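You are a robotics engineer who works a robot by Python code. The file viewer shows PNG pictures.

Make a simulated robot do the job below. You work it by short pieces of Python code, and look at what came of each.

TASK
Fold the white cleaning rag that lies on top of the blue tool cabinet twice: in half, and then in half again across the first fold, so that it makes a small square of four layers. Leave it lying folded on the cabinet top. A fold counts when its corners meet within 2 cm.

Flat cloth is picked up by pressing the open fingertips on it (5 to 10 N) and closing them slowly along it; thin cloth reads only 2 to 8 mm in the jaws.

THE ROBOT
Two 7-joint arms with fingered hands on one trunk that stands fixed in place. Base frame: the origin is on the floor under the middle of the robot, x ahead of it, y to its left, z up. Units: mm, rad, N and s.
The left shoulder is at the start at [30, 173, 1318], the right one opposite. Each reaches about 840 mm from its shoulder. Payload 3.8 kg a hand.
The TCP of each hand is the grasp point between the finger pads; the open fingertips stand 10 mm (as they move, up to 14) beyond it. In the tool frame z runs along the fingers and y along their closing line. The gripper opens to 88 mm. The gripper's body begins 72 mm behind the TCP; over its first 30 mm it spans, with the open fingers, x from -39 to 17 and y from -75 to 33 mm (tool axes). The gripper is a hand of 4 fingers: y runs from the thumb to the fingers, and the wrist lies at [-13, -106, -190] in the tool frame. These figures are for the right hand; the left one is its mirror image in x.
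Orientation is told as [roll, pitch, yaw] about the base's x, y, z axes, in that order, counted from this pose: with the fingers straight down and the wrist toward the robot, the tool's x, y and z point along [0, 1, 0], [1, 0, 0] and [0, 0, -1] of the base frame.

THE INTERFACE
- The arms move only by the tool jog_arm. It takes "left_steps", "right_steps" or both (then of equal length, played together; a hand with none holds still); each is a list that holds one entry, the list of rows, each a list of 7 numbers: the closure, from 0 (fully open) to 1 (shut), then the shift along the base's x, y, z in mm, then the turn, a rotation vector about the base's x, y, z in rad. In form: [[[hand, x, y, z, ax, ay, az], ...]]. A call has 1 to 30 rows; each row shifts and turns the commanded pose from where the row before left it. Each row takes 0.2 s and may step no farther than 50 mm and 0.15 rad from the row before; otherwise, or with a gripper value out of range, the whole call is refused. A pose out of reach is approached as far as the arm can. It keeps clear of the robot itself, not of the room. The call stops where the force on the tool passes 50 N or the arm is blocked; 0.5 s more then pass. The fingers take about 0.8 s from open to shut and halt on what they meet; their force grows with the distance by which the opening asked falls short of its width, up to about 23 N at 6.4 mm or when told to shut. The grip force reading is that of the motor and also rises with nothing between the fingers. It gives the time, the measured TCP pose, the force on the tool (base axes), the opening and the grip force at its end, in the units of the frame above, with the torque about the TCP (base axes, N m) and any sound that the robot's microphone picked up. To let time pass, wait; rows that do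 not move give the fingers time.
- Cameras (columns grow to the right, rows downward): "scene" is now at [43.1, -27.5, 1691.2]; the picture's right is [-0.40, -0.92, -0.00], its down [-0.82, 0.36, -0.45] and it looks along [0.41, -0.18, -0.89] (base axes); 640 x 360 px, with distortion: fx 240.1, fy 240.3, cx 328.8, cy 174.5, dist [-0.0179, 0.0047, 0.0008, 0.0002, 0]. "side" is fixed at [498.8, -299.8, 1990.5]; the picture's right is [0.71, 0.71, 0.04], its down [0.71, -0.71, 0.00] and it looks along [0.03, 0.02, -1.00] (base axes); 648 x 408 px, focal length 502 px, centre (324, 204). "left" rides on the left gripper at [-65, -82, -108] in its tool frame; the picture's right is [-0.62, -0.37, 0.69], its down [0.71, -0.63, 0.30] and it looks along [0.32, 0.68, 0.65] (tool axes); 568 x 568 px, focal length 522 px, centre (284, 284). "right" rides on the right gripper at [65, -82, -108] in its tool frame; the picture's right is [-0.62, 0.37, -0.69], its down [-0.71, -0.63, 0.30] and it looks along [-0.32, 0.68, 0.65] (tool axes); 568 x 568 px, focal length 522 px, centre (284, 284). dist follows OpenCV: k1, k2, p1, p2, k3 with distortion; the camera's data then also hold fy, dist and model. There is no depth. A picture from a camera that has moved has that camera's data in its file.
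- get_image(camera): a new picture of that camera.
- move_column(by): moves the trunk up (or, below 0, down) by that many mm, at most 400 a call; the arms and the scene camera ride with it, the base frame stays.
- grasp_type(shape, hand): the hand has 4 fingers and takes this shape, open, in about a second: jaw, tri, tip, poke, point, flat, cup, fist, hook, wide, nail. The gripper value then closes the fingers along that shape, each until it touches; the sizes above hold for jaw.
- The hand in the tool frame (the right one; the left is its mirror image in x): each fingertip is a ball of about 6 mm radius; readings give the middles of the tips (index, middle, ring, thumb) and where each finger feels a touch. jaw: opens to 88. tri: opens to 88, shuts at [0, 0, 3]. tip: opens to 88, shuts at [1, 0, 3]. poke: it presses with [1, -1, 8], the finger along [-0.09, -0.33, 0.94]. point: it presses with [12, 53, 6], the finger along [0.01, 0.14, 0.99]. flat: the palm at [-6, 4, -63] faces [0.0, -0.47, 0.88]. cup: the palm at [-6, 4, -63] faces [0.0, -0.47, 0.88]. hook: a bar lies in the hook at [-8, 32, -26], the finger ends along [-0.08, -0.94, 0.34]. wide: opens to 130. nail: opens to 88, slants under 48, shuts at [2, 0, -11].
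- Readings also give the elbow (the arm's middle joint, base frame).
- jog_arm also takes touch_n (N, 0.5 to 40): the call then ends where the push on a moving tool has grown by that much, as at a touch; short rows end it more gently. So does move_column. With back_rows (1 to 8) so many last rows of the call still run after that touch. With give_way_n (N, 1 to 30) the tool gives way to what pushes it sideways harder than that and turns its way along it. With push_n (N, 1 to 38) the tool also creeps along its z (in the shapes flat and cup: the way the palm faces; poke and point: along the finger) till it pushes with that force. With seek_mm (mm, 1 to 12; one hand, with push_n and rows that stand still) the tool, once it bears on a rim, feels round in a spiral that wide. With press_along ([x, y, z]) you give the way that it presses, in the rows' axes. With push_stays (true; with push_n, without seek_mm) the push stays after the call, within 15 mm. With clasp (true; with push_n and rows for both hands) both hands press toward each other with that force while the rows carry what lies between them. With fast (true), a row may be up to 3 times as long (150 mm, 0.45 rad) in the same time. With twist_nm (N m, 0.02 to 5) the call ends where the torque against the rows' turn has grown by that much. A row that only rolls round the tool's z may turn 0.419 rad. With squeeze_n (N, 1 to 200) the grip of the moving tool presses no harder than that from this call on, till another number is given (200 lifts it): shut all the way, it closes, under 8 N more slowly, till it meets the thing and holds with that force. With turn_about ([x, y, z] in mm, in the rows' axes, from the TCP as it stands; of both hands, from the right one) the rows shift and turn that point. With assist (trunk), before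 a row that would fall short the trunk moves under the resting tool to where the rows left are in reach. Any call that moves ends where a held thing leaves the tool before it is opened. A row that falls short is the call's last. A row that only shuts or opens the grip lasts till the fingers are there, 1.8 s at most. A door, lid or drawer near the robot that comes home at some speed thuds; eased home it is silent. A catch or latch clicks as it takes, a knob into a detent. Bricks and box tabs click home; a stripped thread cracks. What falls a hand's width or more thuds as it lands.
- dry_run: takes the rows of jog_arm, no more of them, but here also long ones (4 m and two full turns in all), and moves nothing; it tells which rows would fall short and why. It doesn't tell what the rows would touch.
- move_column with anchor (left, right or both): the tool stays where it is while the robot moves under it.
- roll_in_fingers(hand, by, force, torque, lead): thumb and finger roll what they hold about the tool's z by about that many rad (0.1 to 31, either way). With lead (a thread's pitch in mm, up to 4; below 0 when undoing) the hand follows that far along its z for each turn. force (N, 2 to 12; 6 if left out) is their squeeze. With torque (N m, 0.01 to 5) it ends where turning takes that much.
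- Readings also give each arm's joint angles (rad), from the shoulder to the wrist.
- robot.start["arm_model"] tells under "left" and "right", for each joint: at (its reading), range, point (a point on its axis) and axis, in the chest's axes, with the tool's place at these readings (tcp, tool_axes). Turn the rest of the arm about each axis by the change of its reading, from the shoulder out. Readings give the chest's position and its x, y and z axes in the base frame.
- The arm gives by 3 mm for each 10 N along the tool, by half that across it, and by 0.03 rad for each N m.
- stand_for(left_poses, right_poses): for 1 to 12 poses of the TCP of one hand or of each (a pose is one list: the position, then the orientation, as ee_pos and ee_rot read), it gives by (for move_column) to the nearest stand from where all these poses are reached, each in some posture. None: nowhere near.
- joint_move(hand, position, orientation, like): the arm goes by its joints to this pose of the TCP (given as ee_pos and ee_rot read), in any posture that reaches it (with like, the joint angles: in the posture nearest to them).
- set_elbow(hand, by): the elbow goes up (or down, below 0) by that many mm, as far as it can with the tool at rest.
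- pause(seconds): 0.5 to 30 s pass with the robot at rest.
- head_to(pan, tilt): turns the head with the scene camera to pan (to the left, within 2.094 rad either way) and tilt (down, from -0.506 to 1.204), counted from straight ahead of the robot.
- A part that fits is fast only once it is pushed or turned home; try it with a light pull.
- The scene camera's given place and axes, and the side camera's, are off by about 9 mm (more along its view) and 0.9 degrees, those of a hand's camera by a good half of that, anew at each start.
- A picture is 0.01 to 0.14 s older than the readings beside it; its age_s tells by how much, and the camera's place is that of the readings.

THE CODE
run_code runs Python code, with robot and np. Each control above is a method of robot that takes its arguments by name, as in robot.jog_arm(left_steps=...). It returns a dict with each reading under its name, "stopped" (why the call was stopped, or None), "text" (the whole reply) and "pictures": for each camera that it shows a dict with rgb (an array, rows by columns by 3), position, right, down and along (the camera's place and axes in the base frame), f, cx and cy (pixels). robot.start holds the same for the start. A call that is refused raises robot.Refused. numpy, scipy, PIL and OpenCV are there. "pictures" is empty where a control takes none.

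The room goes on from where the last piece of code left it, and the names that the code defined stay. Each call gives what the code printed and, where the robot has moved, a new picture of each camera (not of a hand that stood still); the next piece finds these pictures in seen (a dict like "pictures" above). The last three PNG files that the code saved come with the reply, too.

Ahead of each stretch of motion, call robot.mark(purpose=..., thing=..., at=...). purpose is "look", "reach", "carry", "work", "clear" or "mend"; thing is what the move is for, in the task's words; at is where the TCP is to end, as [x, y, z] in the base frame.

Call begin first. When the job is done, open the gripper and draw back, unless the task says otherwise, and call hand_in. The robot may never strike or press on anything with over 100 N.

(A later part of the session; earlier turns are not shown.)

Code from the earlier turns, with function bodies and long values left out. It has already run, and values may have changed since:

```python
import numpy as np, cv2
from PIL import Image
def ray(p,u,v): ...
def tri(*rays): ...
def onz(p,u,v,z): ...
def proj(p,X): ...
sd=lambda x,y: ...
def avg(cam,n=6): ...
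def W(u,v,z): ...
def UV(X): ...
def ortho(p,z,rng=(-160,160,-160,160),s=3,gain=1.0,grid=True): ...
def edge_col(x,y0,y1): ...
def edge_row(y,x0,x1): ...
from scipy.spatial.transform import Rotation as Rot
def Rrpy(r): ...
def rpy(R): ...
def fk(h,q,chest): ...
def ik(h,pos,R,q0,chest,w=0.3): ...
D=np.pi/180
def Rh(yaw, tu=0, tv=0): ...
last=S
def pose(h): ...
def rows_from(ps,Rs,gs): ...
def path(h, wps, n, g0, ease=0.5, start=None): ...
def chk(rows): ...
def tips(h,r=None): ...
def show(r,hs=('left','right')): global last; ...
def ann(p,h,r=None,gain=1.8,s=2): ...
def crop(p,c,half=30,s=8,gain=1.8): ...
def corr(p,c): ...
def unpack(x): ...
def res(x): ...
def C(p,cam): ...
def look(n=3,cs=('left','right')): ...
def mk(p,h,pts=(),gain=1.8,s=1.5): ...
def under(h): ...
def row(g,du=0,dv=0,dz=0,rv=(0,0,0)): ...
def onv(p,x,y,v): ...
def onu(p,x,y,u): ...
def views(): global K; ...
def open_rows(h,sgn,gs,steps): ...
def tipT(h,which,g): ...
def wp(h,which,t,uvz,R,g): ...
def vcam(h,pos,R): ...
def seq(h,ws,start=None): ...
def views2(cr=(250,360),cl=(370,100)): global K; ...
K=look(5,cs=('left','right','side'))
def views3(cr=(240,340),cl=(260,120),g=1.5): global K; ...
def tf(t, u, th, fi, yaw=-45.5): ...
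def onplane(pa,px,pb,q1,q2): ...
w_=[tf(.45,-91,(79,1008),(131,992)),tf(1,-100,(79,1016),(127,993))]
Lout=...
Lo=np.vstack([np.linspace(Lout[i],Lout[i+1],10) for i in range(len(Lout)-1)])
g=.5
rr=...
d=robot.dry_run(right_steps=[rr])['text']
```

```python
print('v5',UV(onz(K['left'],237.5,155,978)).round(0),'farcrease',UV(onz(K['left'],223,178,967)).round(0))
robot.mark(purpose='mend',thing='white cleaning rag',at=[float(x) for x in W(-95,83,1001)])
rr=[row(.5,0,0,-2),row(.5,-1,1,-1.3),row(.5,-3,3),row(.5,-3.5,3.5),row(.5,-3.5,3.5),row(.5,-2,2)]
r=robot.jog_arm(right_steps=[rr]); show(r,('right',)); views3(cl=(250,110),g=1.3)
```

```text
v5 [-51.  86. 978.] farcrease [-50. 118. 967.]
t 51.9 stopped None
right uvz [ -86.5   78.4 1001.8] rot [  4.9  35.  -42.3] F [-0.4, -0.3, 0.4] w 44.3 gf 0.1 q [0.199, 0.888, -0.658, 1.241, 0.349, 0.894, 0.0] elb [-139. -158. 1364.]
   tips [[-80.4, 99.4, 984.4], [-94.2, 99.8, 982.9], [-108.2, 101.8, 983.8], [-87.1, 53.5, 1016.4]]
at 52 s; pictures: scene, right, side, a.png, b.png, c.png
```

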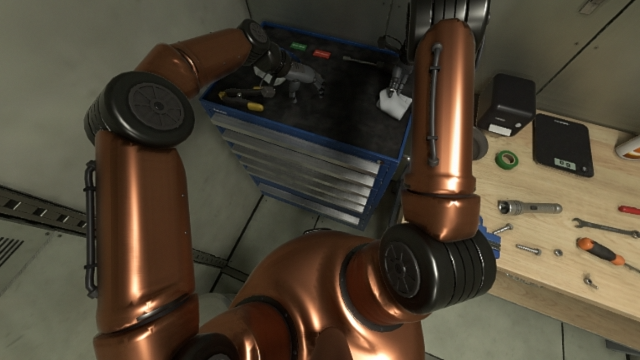

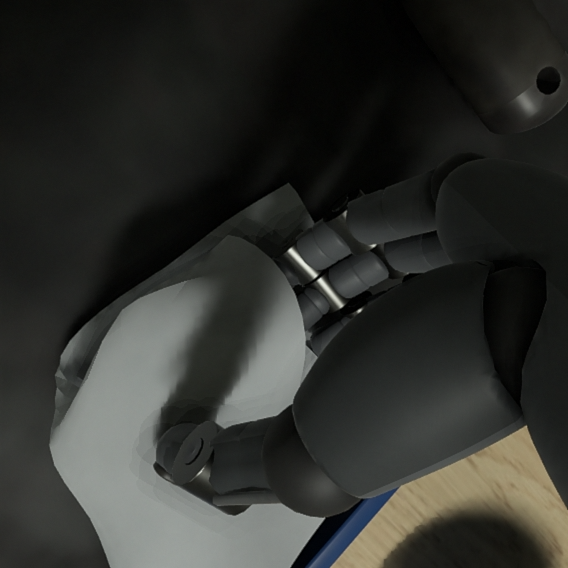

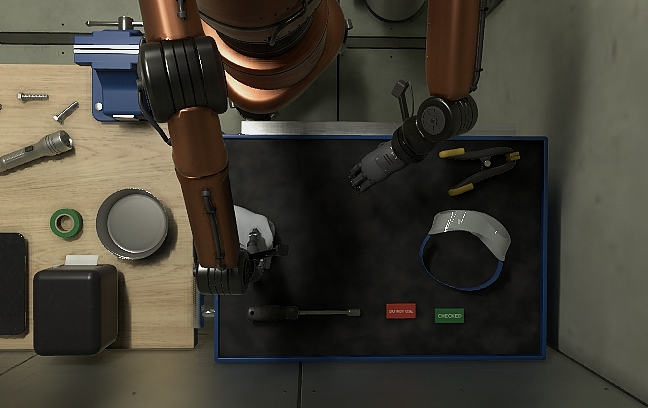

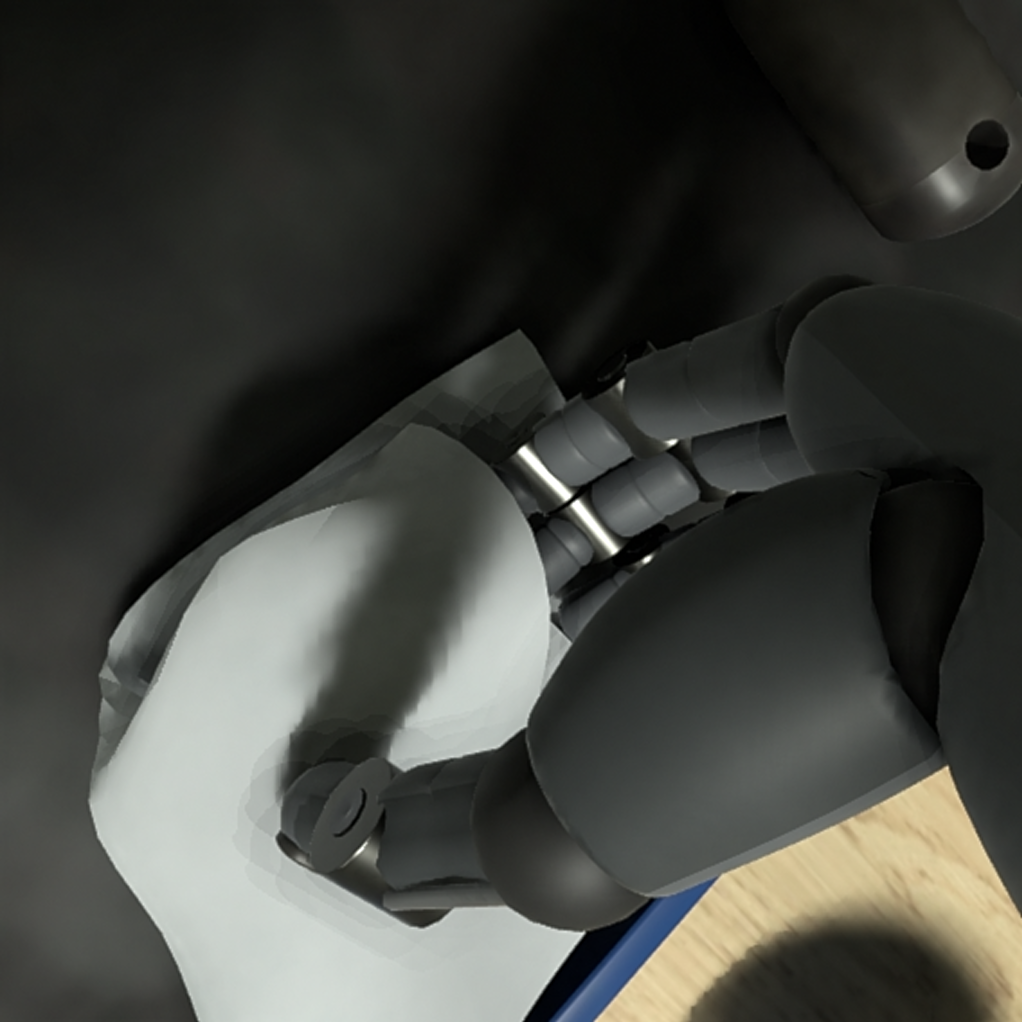

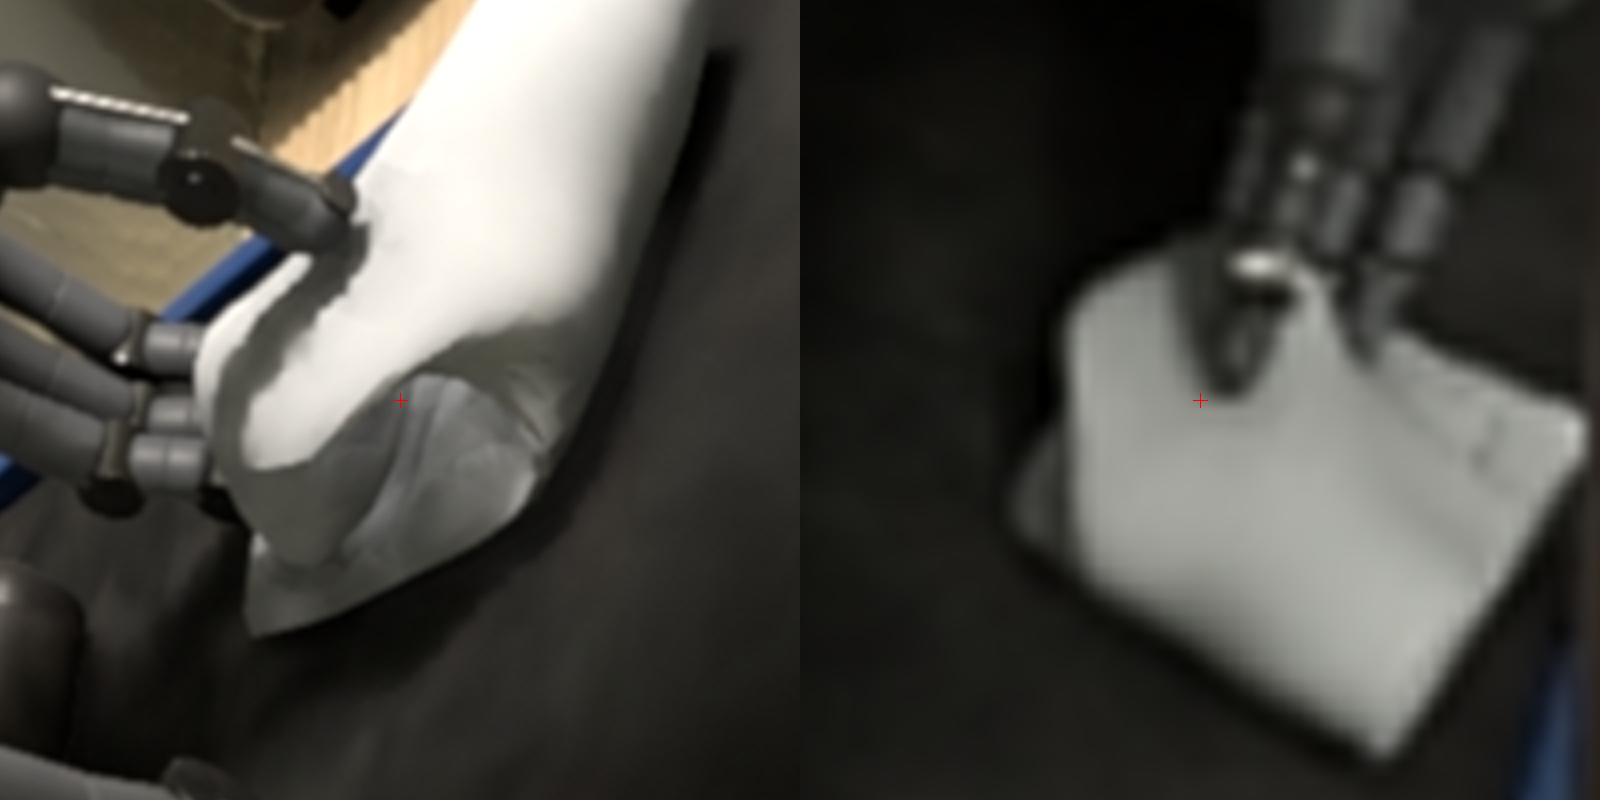

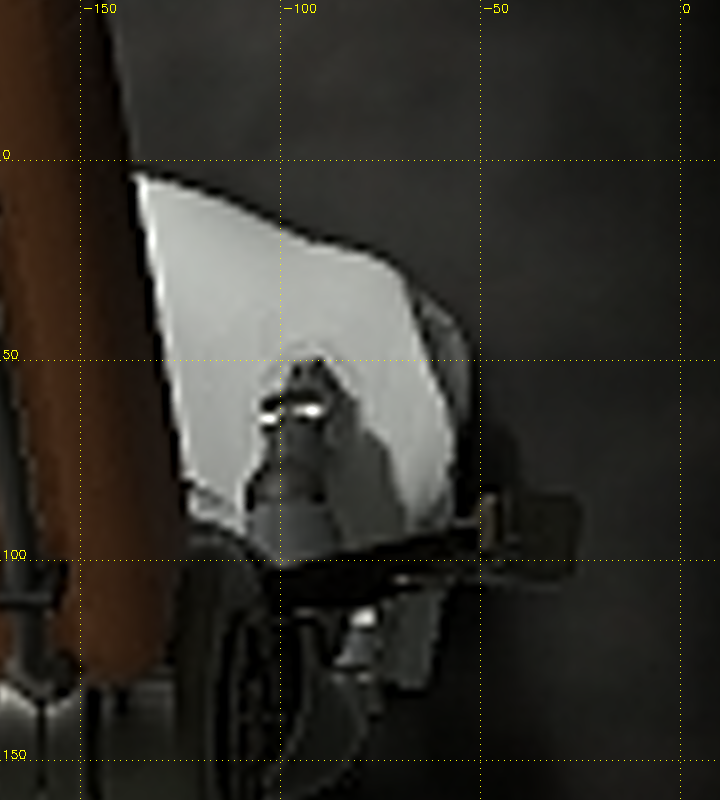

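```python
def Rg(yaw,tilt,roll=0):
    # yaw, wrist leaning over the fingers' side by tilt, roll about the closing line
    R=Rrpy([0,0,yaw*D]); y=R[:,1]; Z=np.array([0,0,1.])
    return Rot.from_rotvec(np.cross(Z,y)*tilt*D).as_matrix()@Rot.from_rotvec(y*roll*D).as_matrix()@R
def seqR(h,ws):
    p0,R0_=pose(h); return rows_from([p0]+[W(*w[0]) for w in ws],[R0_]+[w[1] for w in ws],[0]+[w[2] for w in ws])
Rn=pose('right')[1]
for tl in (40,50):
    ws=[((-80,108,1020),Rn,.5),((-55,110,1052),Rg(-5,35),.5),((-38,98,1035),Rg(36,tl),.5),((-62,92,1000),Rg(36,tl),.9),((-55,90,1040),Rg(36,tl),1),((-60,125,1020),Rg(36,tl),1),((-65,122,992),Rg(36,tl+5),1)]
    print(tl,robot.dry_run(right_steps=[seqR('right',ws)])['text'])
    q=last['right_joint angles']
    for w in ws:
        q,e=ik('right',W(*w[0]),w[1],q,np.array(last['chest position'])); p,R,pts=fk('right',q,np.array(last['chest position'])); print('  ',round(e,1),q.round(2),UV(pts[5]).round(0))
```

```text
40 every row is in reach
right fingertips at the last pose, as now bent (base frame): [[548.0, -440.0, 970.0], [556.0, -451.0, 970.0], [566.0, -461.0, 973.0], [518.0, -468.0, 1011.0]]
   0.0 [ 0.24  0.94 -0.66  1.03  0.35  1.04  0.04] [-108.  130. 1235.]
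   0.0 [ 0.21  0.99 -0.57  0.83  0.19  1.2  -0.48] [ -50.  135. 1268.]
   0.0 [ 0.17  1.02 -0.47  0.84  0.04  1.21 -1.04] [   0.  117. 1248.]
   0.0 [ 0.2   1.   -0.47  0.99  0.04  1.08 -1.08] [ -24.  111. 1213.]
   0.0 [ 0.16  0.95 -0.48  0.97  0.03  1.15 -1.06] [ -17.  109. 1253.]
   0.0 [ 0.28  1.13 -0.46  0.63  0.05  1.29 -1.09] [ -22.  144. 1233.]
   0.0 [ 0.29  1.22 -0.49  0.55  0.02  1.33 -1.06] [  -8.  144. 1201.]
50 right hand would fall short: row 6, 7 (row 6: the arm is stretched; short by 9.0 mm and 0.0 rad; no clear posture reaches the last pose from here; it does with the tool turned by [0.052, -0.419, 0.297] rad about the base axes; with assist the robot looks for a place from which the rows are in reach)
right fingertips at the last pose, as now bent (base frame): [[545.0, -442.0, 968.0], [553.0, -454.0, 968.0], [563.0, -463.0, 969.0], [521.0, -465.0, 1014.0]]
   0.0 [ 0.24  0.94 -0.66  1.03  0.35  1.04  0.04] [-108.  130. 1235.]
   0.0 [ 0.21  0.99 -0.57  0.83  0.19  1.2  -0.48] [ -50.  135. 1268.]
   0.0 [ 0.16  1.18 -0.57  0.59  0.    1.43 -0.99] [  36.  122. 1238.]
   0.0 [ 0.16  1.14 -0.57  0.8  -0.    1.25 -1.01] [  12.  116. 1203.]
   0.0 [ 0.12  1.09 -0.58  0.79 -0.01  1.33 -1.01] [  19.  114. 1243.]
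   3.8 [ 0.32  1.33 -0.51  0.23 -0.02  1.56 -1.03] [  12.  144. 1224.]
   7.4 [ 0.32  1.39 -0.48  0.23 -0.12  1.55 -1.  ] [  23.  139. 1189.]
at 52 s; pictures: scene, side
```

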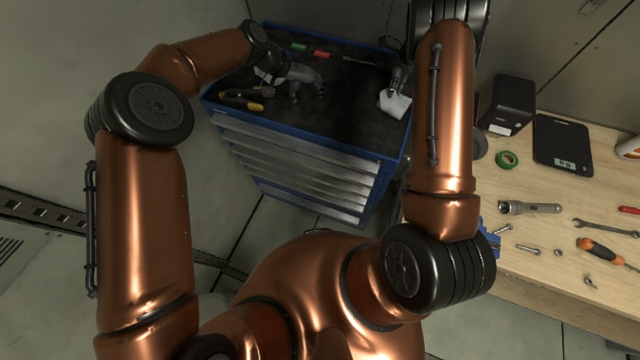

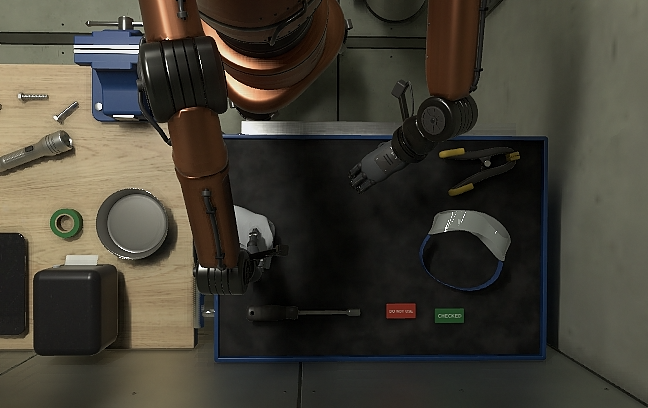

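```python
robot.mark(purpose='mend',thing='white cleaning rag',at=[float(x) for x in W(-40,92,1032)])
rr=path('right',[(.1,W(-86,84,1007),Rn,.5),(.27,W(-81,106,1022),Rn,.5),(.6,W(-58,108,1048),Rg(-8,36),.5),(1,W(-40,92,1032),Rg(36,40),.5)],18,.5,ease=.2)
print(chk(rr))
d=robot.dry_run(right_steps=[rr])['text']; print(d)
if d.startswith('every row'):
    r=robot.jog_arm(right_steps=[rr]); show(r,('right',)); views3(cl=(240,100),g=1.3)
```

```text
(np.float64(10.1), np.float64(0.122))
every row is in reach
right fingertips at the last pose, as now bent (base frame): [[546.0, -400.0, 1012.0], [554.0, -411.0, 1012.0], [564.0, -422.0, 1014.0], [514.0, -430.0, 1049.0]]
t 56.0 stopped None
right uvz [ -43.6   94.8 1031.7] rot [-0.3 40.  35.8] F [-0.2, -0.4, 0.8] w 43.8 gf 0.0 q [0.161, 1.011, -0.494, 0.895, 0.051, 1.171, -1.051] elb [-102. -155. 1331.]
   tips [[-23.7, 93.0, 1012.2], [-25.5, 106.8, 1011.7], [-25.5, 120.9, 1013.4], [-66.7, 90.6, 1048.4]]
at 56 s; pictures: scene, right, side, a.png, b.png, c.png
```

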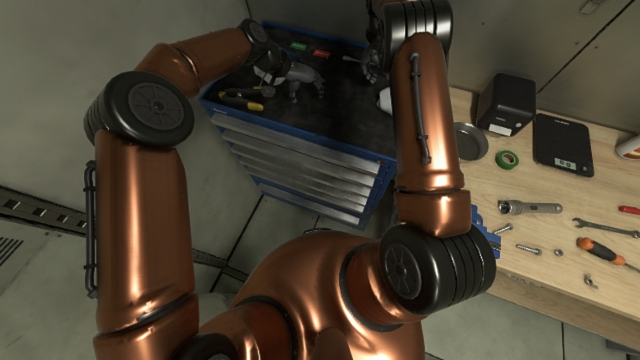

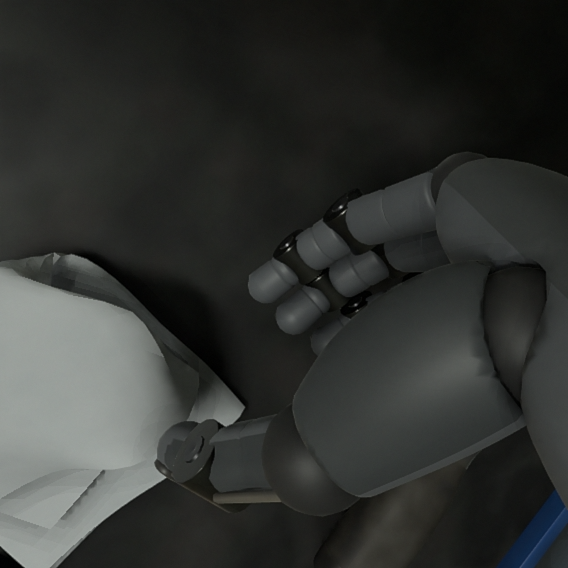

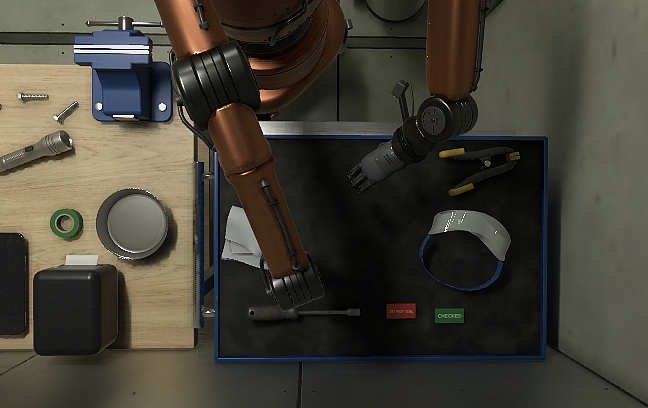

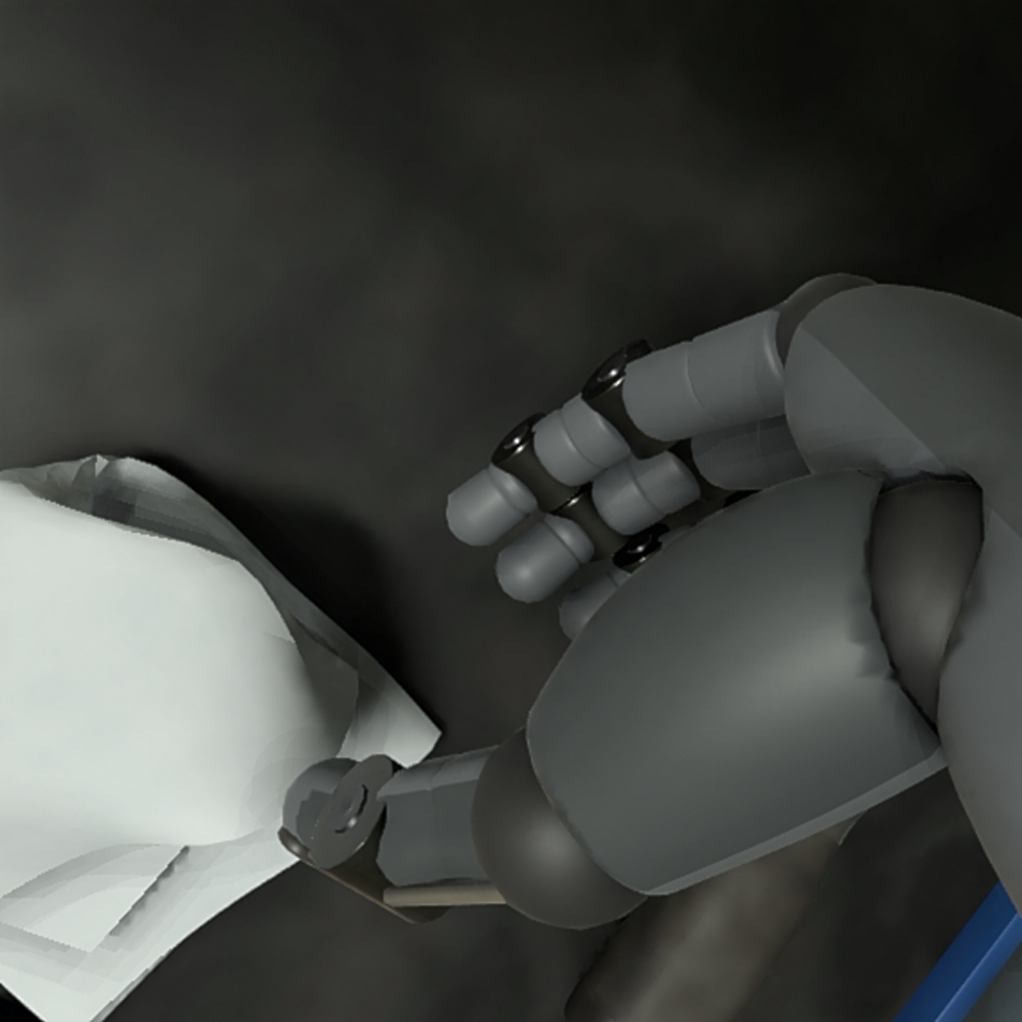

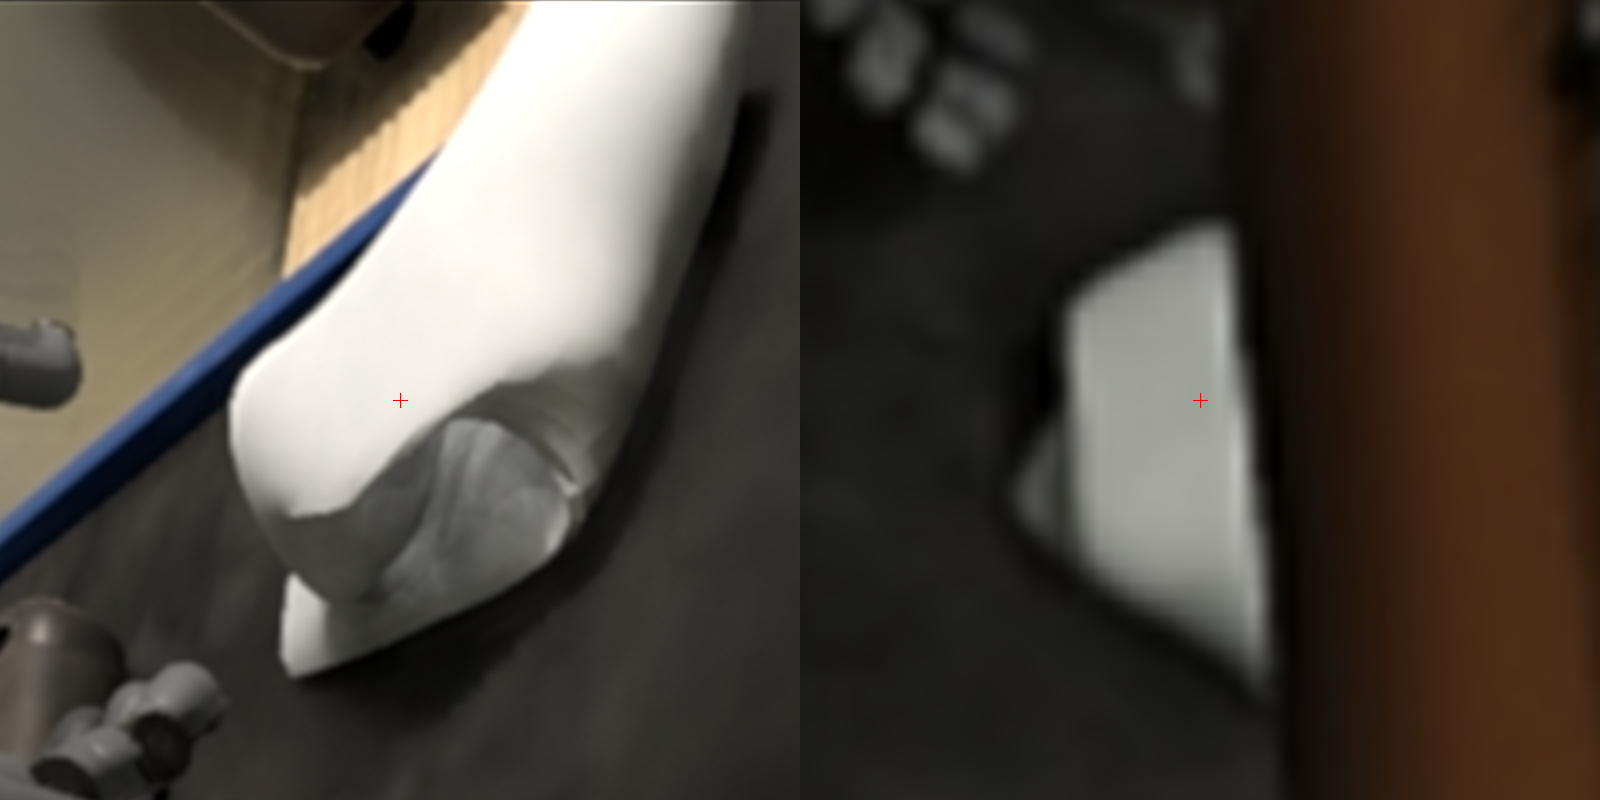

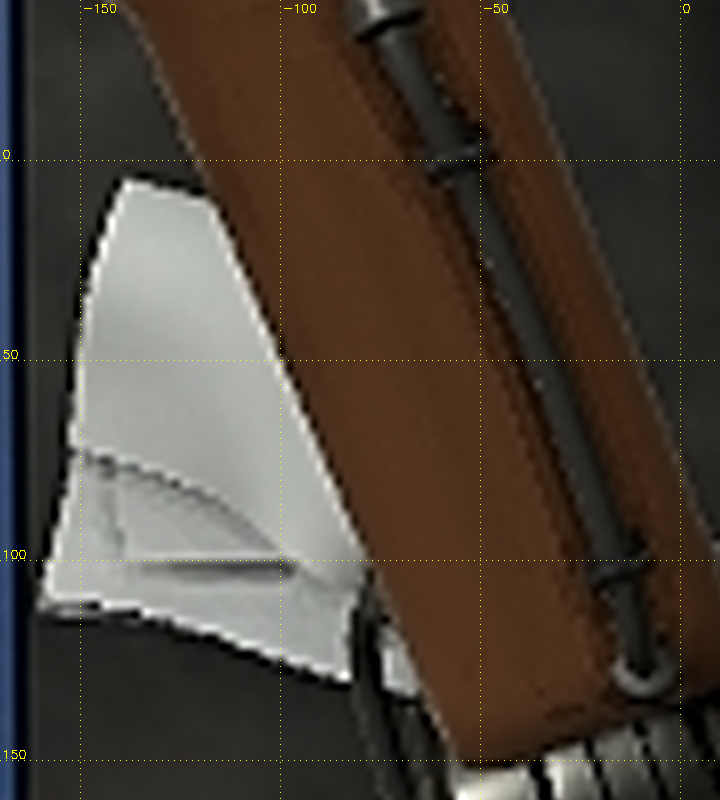

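```python
Image.fromarray(crop(K['right'],(150,400),150,3,1.4)).save('a.png')
Image.fromarray(crop(K['left'],(240,120),60,8,1.2)).save('b.png')
for nm,a,b in [('far crease',(245,407),(213,169.5)),('v5',(199,378),(227,150))]:
    X,e=tri(ray(K['right'],*a),ray(K['left'],*b)); print(nm,UV(X).round(0),e)
Lout=np.array([(215,82),(208,85),(201,90),(198,98),(198,108),(201,119),(207,131),(213,143),(221,150),(227,150)],float)
Lo=np.vstack([np.linspace(Lout[i],Lout[i+1],10) for i in range(len(Lout)-1)])
for a in [(104,470),(125,468),(145,463),(189,420),(197,400),(199,380)]:
    c=[tri(ray(K['right'],*a),ray(K['left'],*b)) for b in Lo]; i=np.argmin([x[1][0] for x in c]); print(a,UV(c[i][0]).round(0),c[i][1],Lo[i].round(0))
Lc=np.array([(211,129),(220,128.5),(228,127),(234,119),(243,110),(252,102),(263,96),(277,93)],float)
Lo=np.vstack([np.linspace(Lc[i],Lc[i+1],10) for i in range(len(Lc)-1)])
for a in [(170,385),(161,352),(150,330),(135,314),(100,302),(60,289)]:
    c=[tri(ray(K['right'],*a),ray(K['left'],*b)) for b in Lo]; i=np.argmin([x[1][0] for x in c]); print('crease',a,UV(c[i][0]).round(0),c[i][1],Lo[i].round(0))
```

```text
far crease [-65. 135. 966.] [0.3, 0.3]
v5 [-66. 108. 974.] [1.2, 1.2]
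(104, 470) [ -98.   92. 1007.] [0.0, 0.0] [208.  85.]
(125, 468) [ -93.   96. 1010.] [0.0, 0.0] [201.  91.]
(145, 463) [ -89.  100. 1008.] [0.0, 0.0] [198.  99.]
(189, 420) [-75. 109. 992.] [0.1, 0.1] [207. 131.]
(197, 400) [-69. 108. 987.] [0.0, 0.0] [212. 140.]
(199, 380) [-64. 107. 980.] [0.0, 0.0] [220. 149.]
crease (170, 385) [-68.  95. 996.] [0.1, 0.1] [213. 129.]
crease (161, 352) [ -60.   84. 1000.] [0.0, 0.0] [215. 129.]
crease (150, 330) [ -56.   77. 1001.] [0.0, 0.0] [220. 128.]
crease (135, 314) [ -55.   70. 1000.] [0.1, 0.1] [227. 127.]
crease (100, 302) [ -58.   60. 1000.] [0.0, 0.0] [237. 116.]
crease (60, 289) [-61.  49. 999.] [0.1, 0.1] [249. 105.]
at 56 s; pictures: a.png, b.png
```

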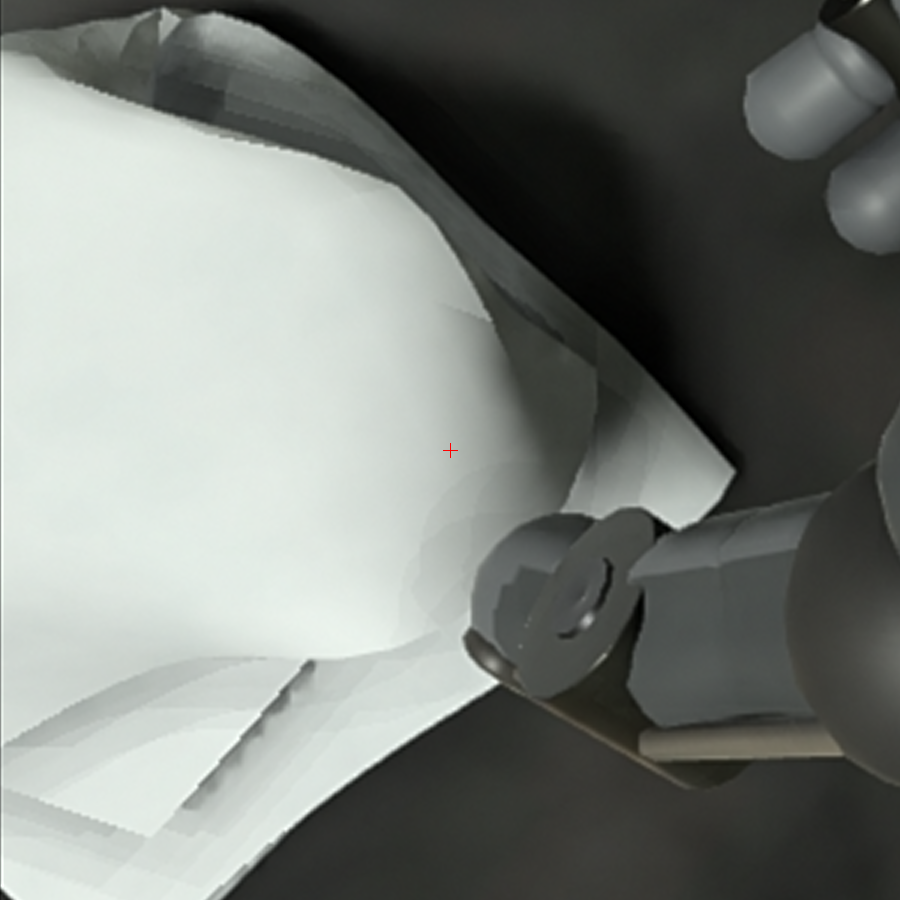

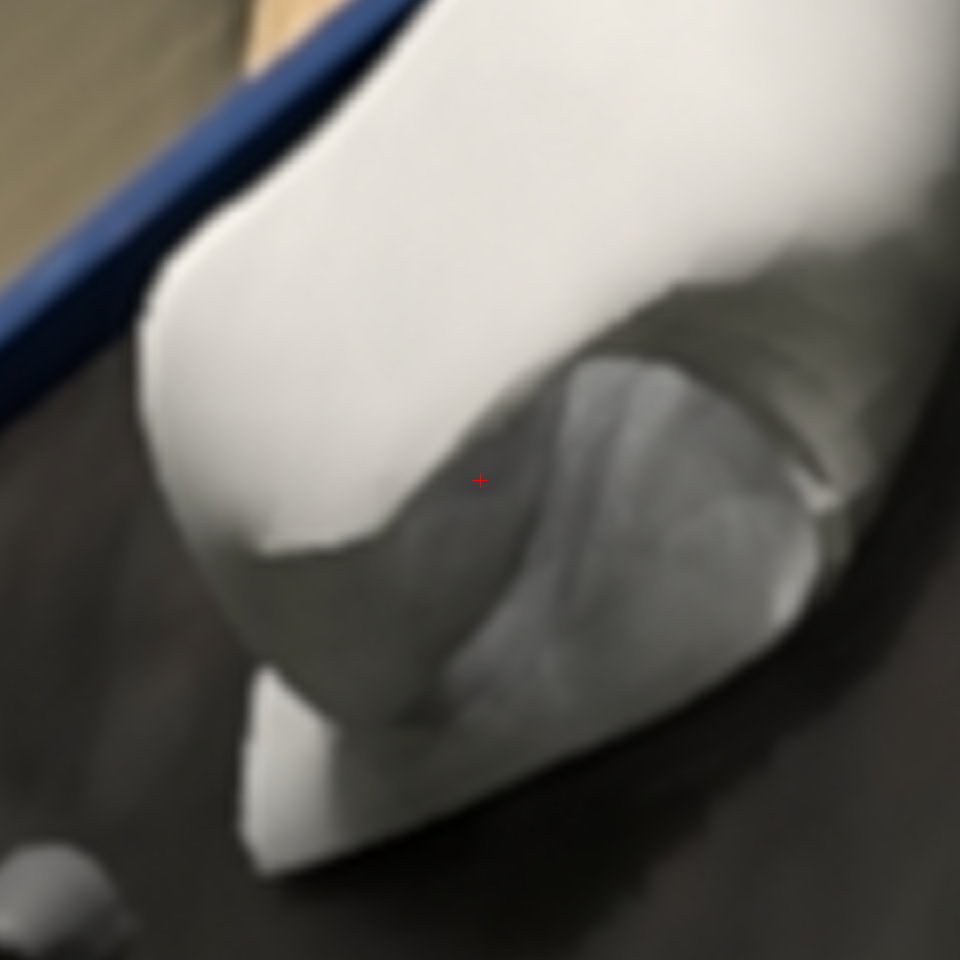

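```python
robot.mark(purpose='mend',thing='white cleaning rag',at=[float(x) for x in W(-70,88,1003)])
RG=Rg(25,45); g=.58
rr=path('right',[wp('right','index',.6,(-42,94,988),Rg(29,43),.53),wp('right','index',1,(-54,91,982),RG,g)],7,.5,ease=.3)
for x,gg in zip(rr,[.5,.5,.5,.54,.54,.58,.58]): x[0]=gg
print(chk(rr))
d=robot.dry_run(right_steps=[rr])['text']; print(d)
if d.startswith('every row'):
    r=robot.jog_arm(right_steps=[rr]); show(r,('right',)); views3(cl=(240,100),g=1.3)
```

```text
(np.float64(7.2), np.float64(0.037))
every row is in reach
right fingertips at the last pose, as now bent (base frame): [[526.0, -419.0, 981.0], [532.0, -432.0, 981.0], [540.0, -443.0, 983.0], [492.0, -441.0, 1021.0]]
t 57.8 stopped None
right uvz [ -68.3   88.2 1002.3] rot [ 0.1 44.9 25.2] F [-0.1, 0.2, -0.1] w 37.5 gf 0.1 q [0.194, 1.079, -0.543, 0.871, 0.056, 1.19, -0.892] elb [-104. -149. 1309.]
   tips [[-52.2, 88.4, 983.2], [-56.2, 102.0, 982.5], [-60.2, 116.0, 984.7], [-85.7, 81.8, 1018.7]]
at 58 s; pictures: scene, right, side, a.png, b.png, c.png
```

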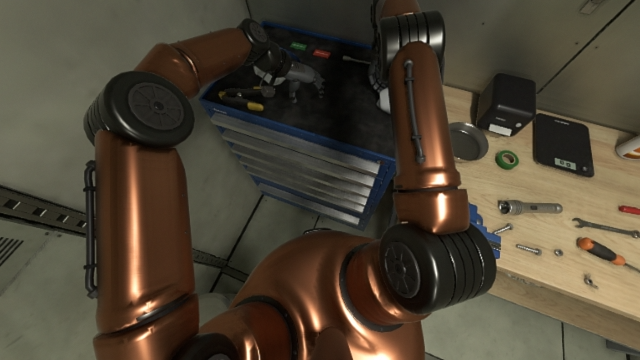

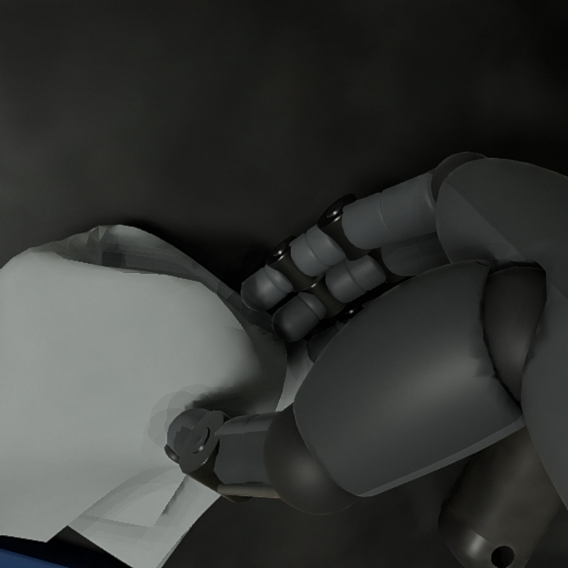

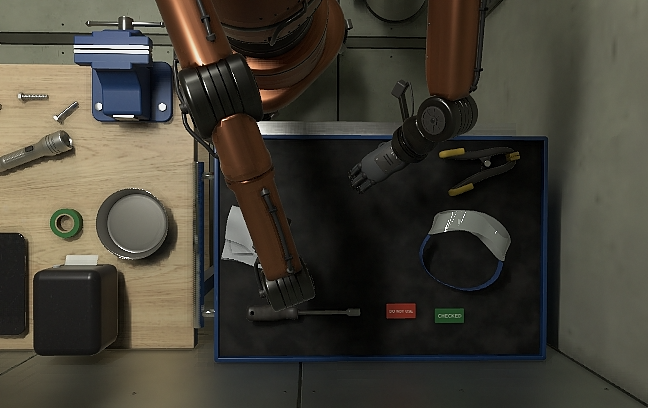

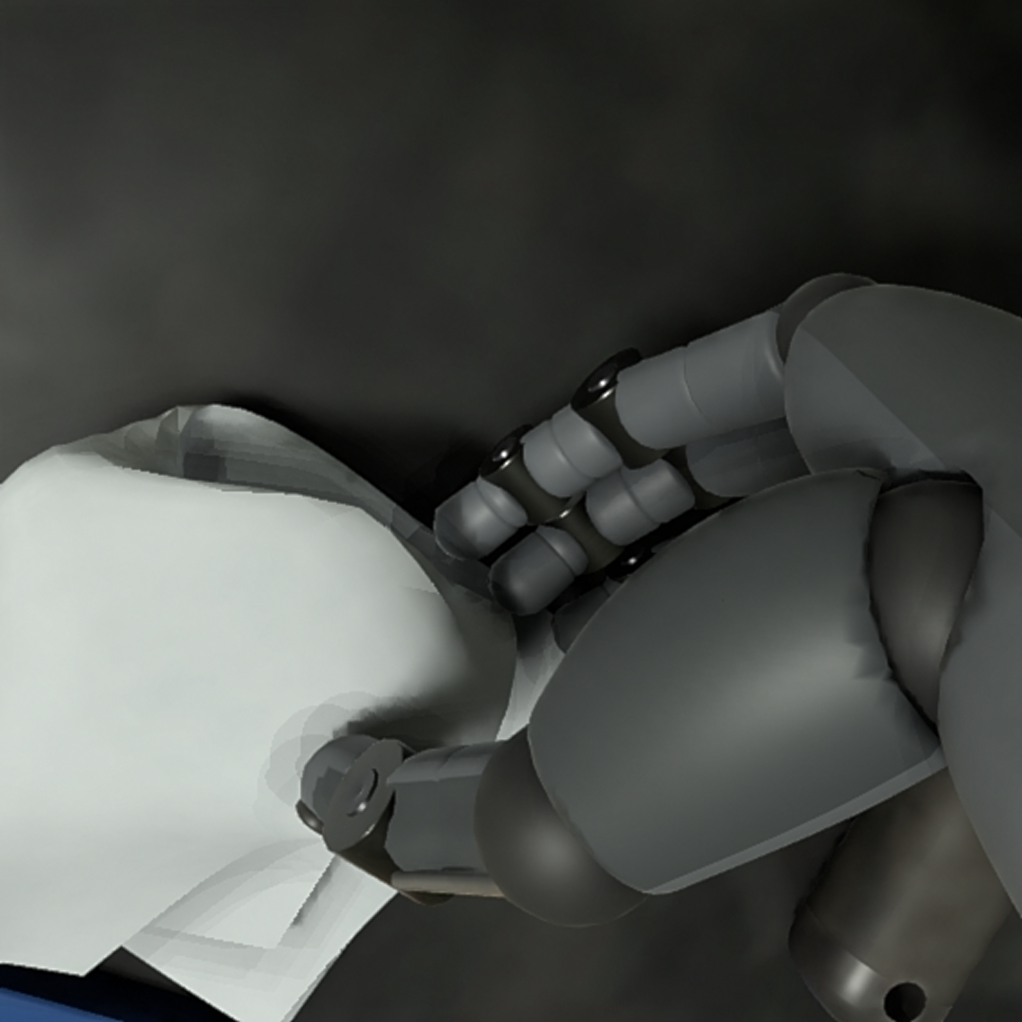

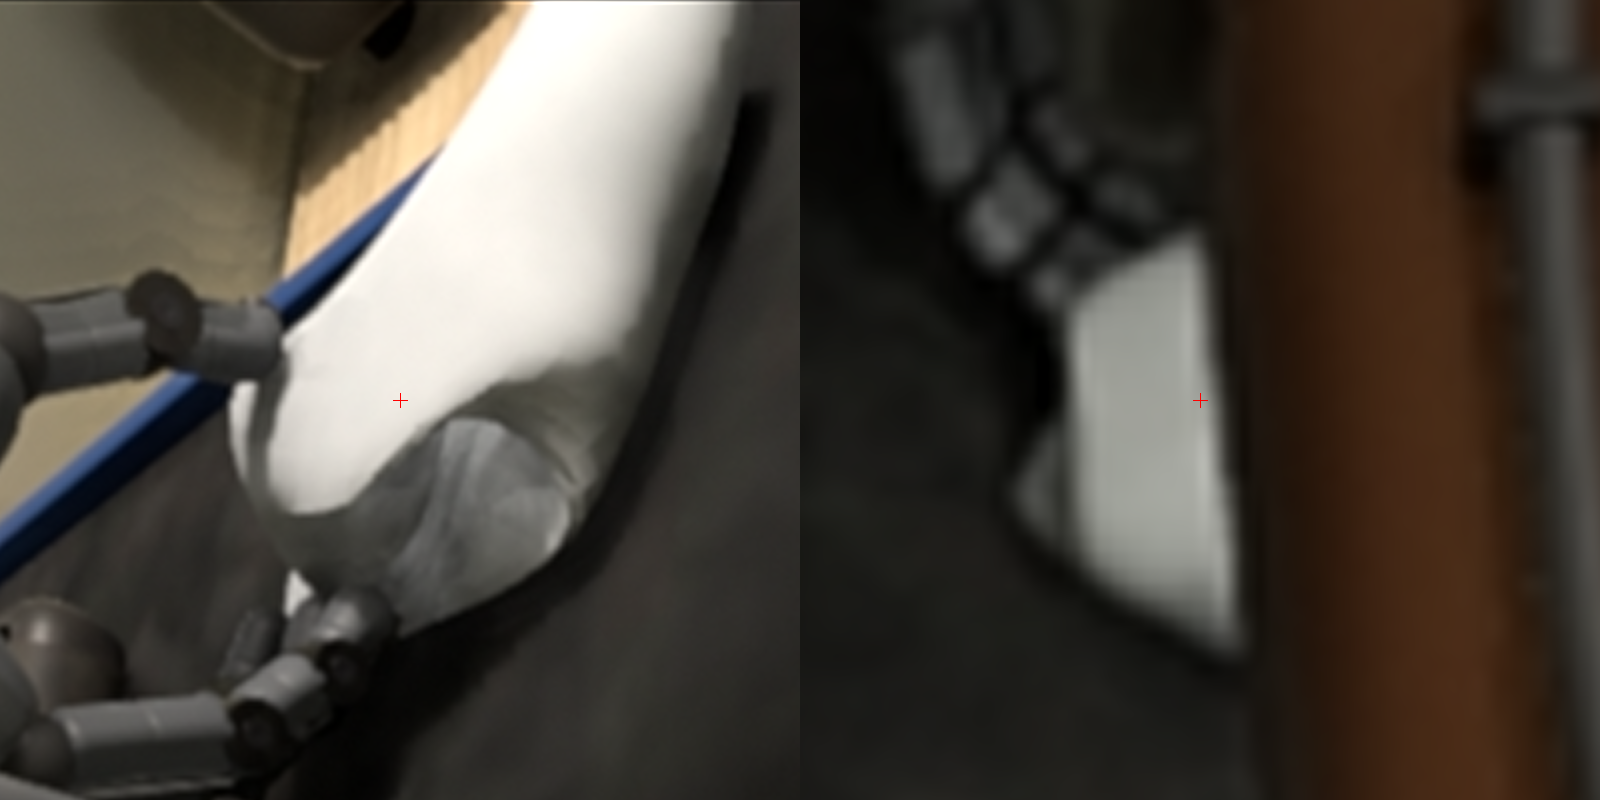

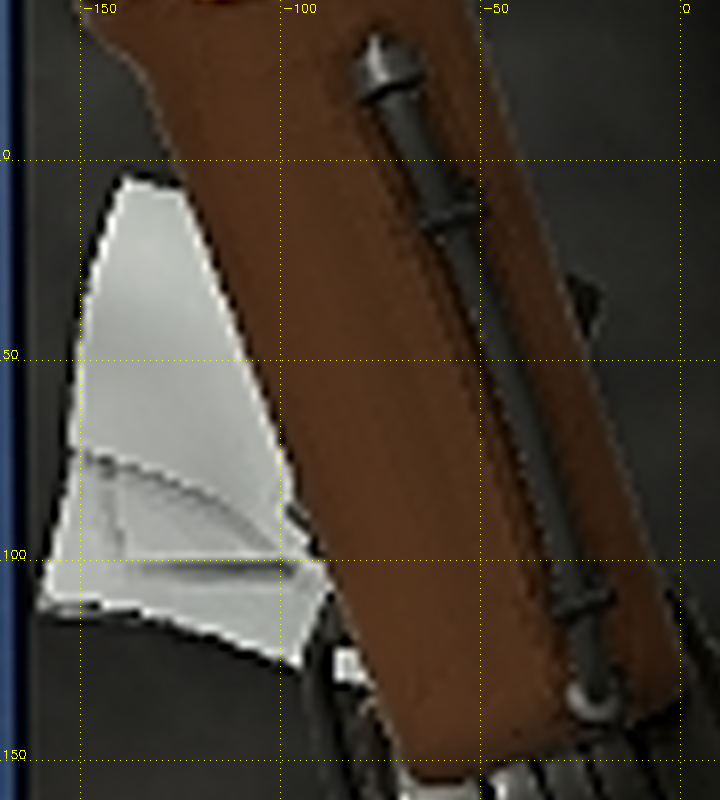

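```python
rr=path('right',[wp('right','index',1,(-68,86,983),RG,.78)],5,.58,ease=0)
print(np.round(rr,2))
r=robot.jog_arm(right_steps=[rr],squeeze_n=8); show(r,('right',)); views3(cl=(240,100),g=1.3)
```

```text
[[ 0.62 -1.41 -1.27 -1.15 -0.    0.   -0.  ]
 [ 0.66 -1.41 -1.27 -1.15 -0.    0.   -0.  ]
 [ 0.7  -1.41 -1.27 -1.15 -0.    0.   -0.  ]
 [ 0.74 -1.41 -1.27 -1.15 -0.    0.   -0.  ]
 [ 0.78 -1.41 -1.27 -1.15 -0.    0.   -0.  ]]
t 59.3 stopped None
right uvz [-77.4  87.8 995.8] rot [ 0.2 44.9 25.2] F [-0.1, 0.1, -0.3] w 17.6 gf 4.2 q [0.206, 1.073, -0.541, 0.894, 0.054, 1.168, -0.906] elb [-107. -147. 1310.]
   tips [[-69.8, 85.9, 986.6], [-72.7, 99.7, 984.1], [-78.1, 112.4, 987.8], [-82.5, 84.2, 1001.9]]
at 60 s; pictures: scene, right, side, a.png, b.png, c.png
```

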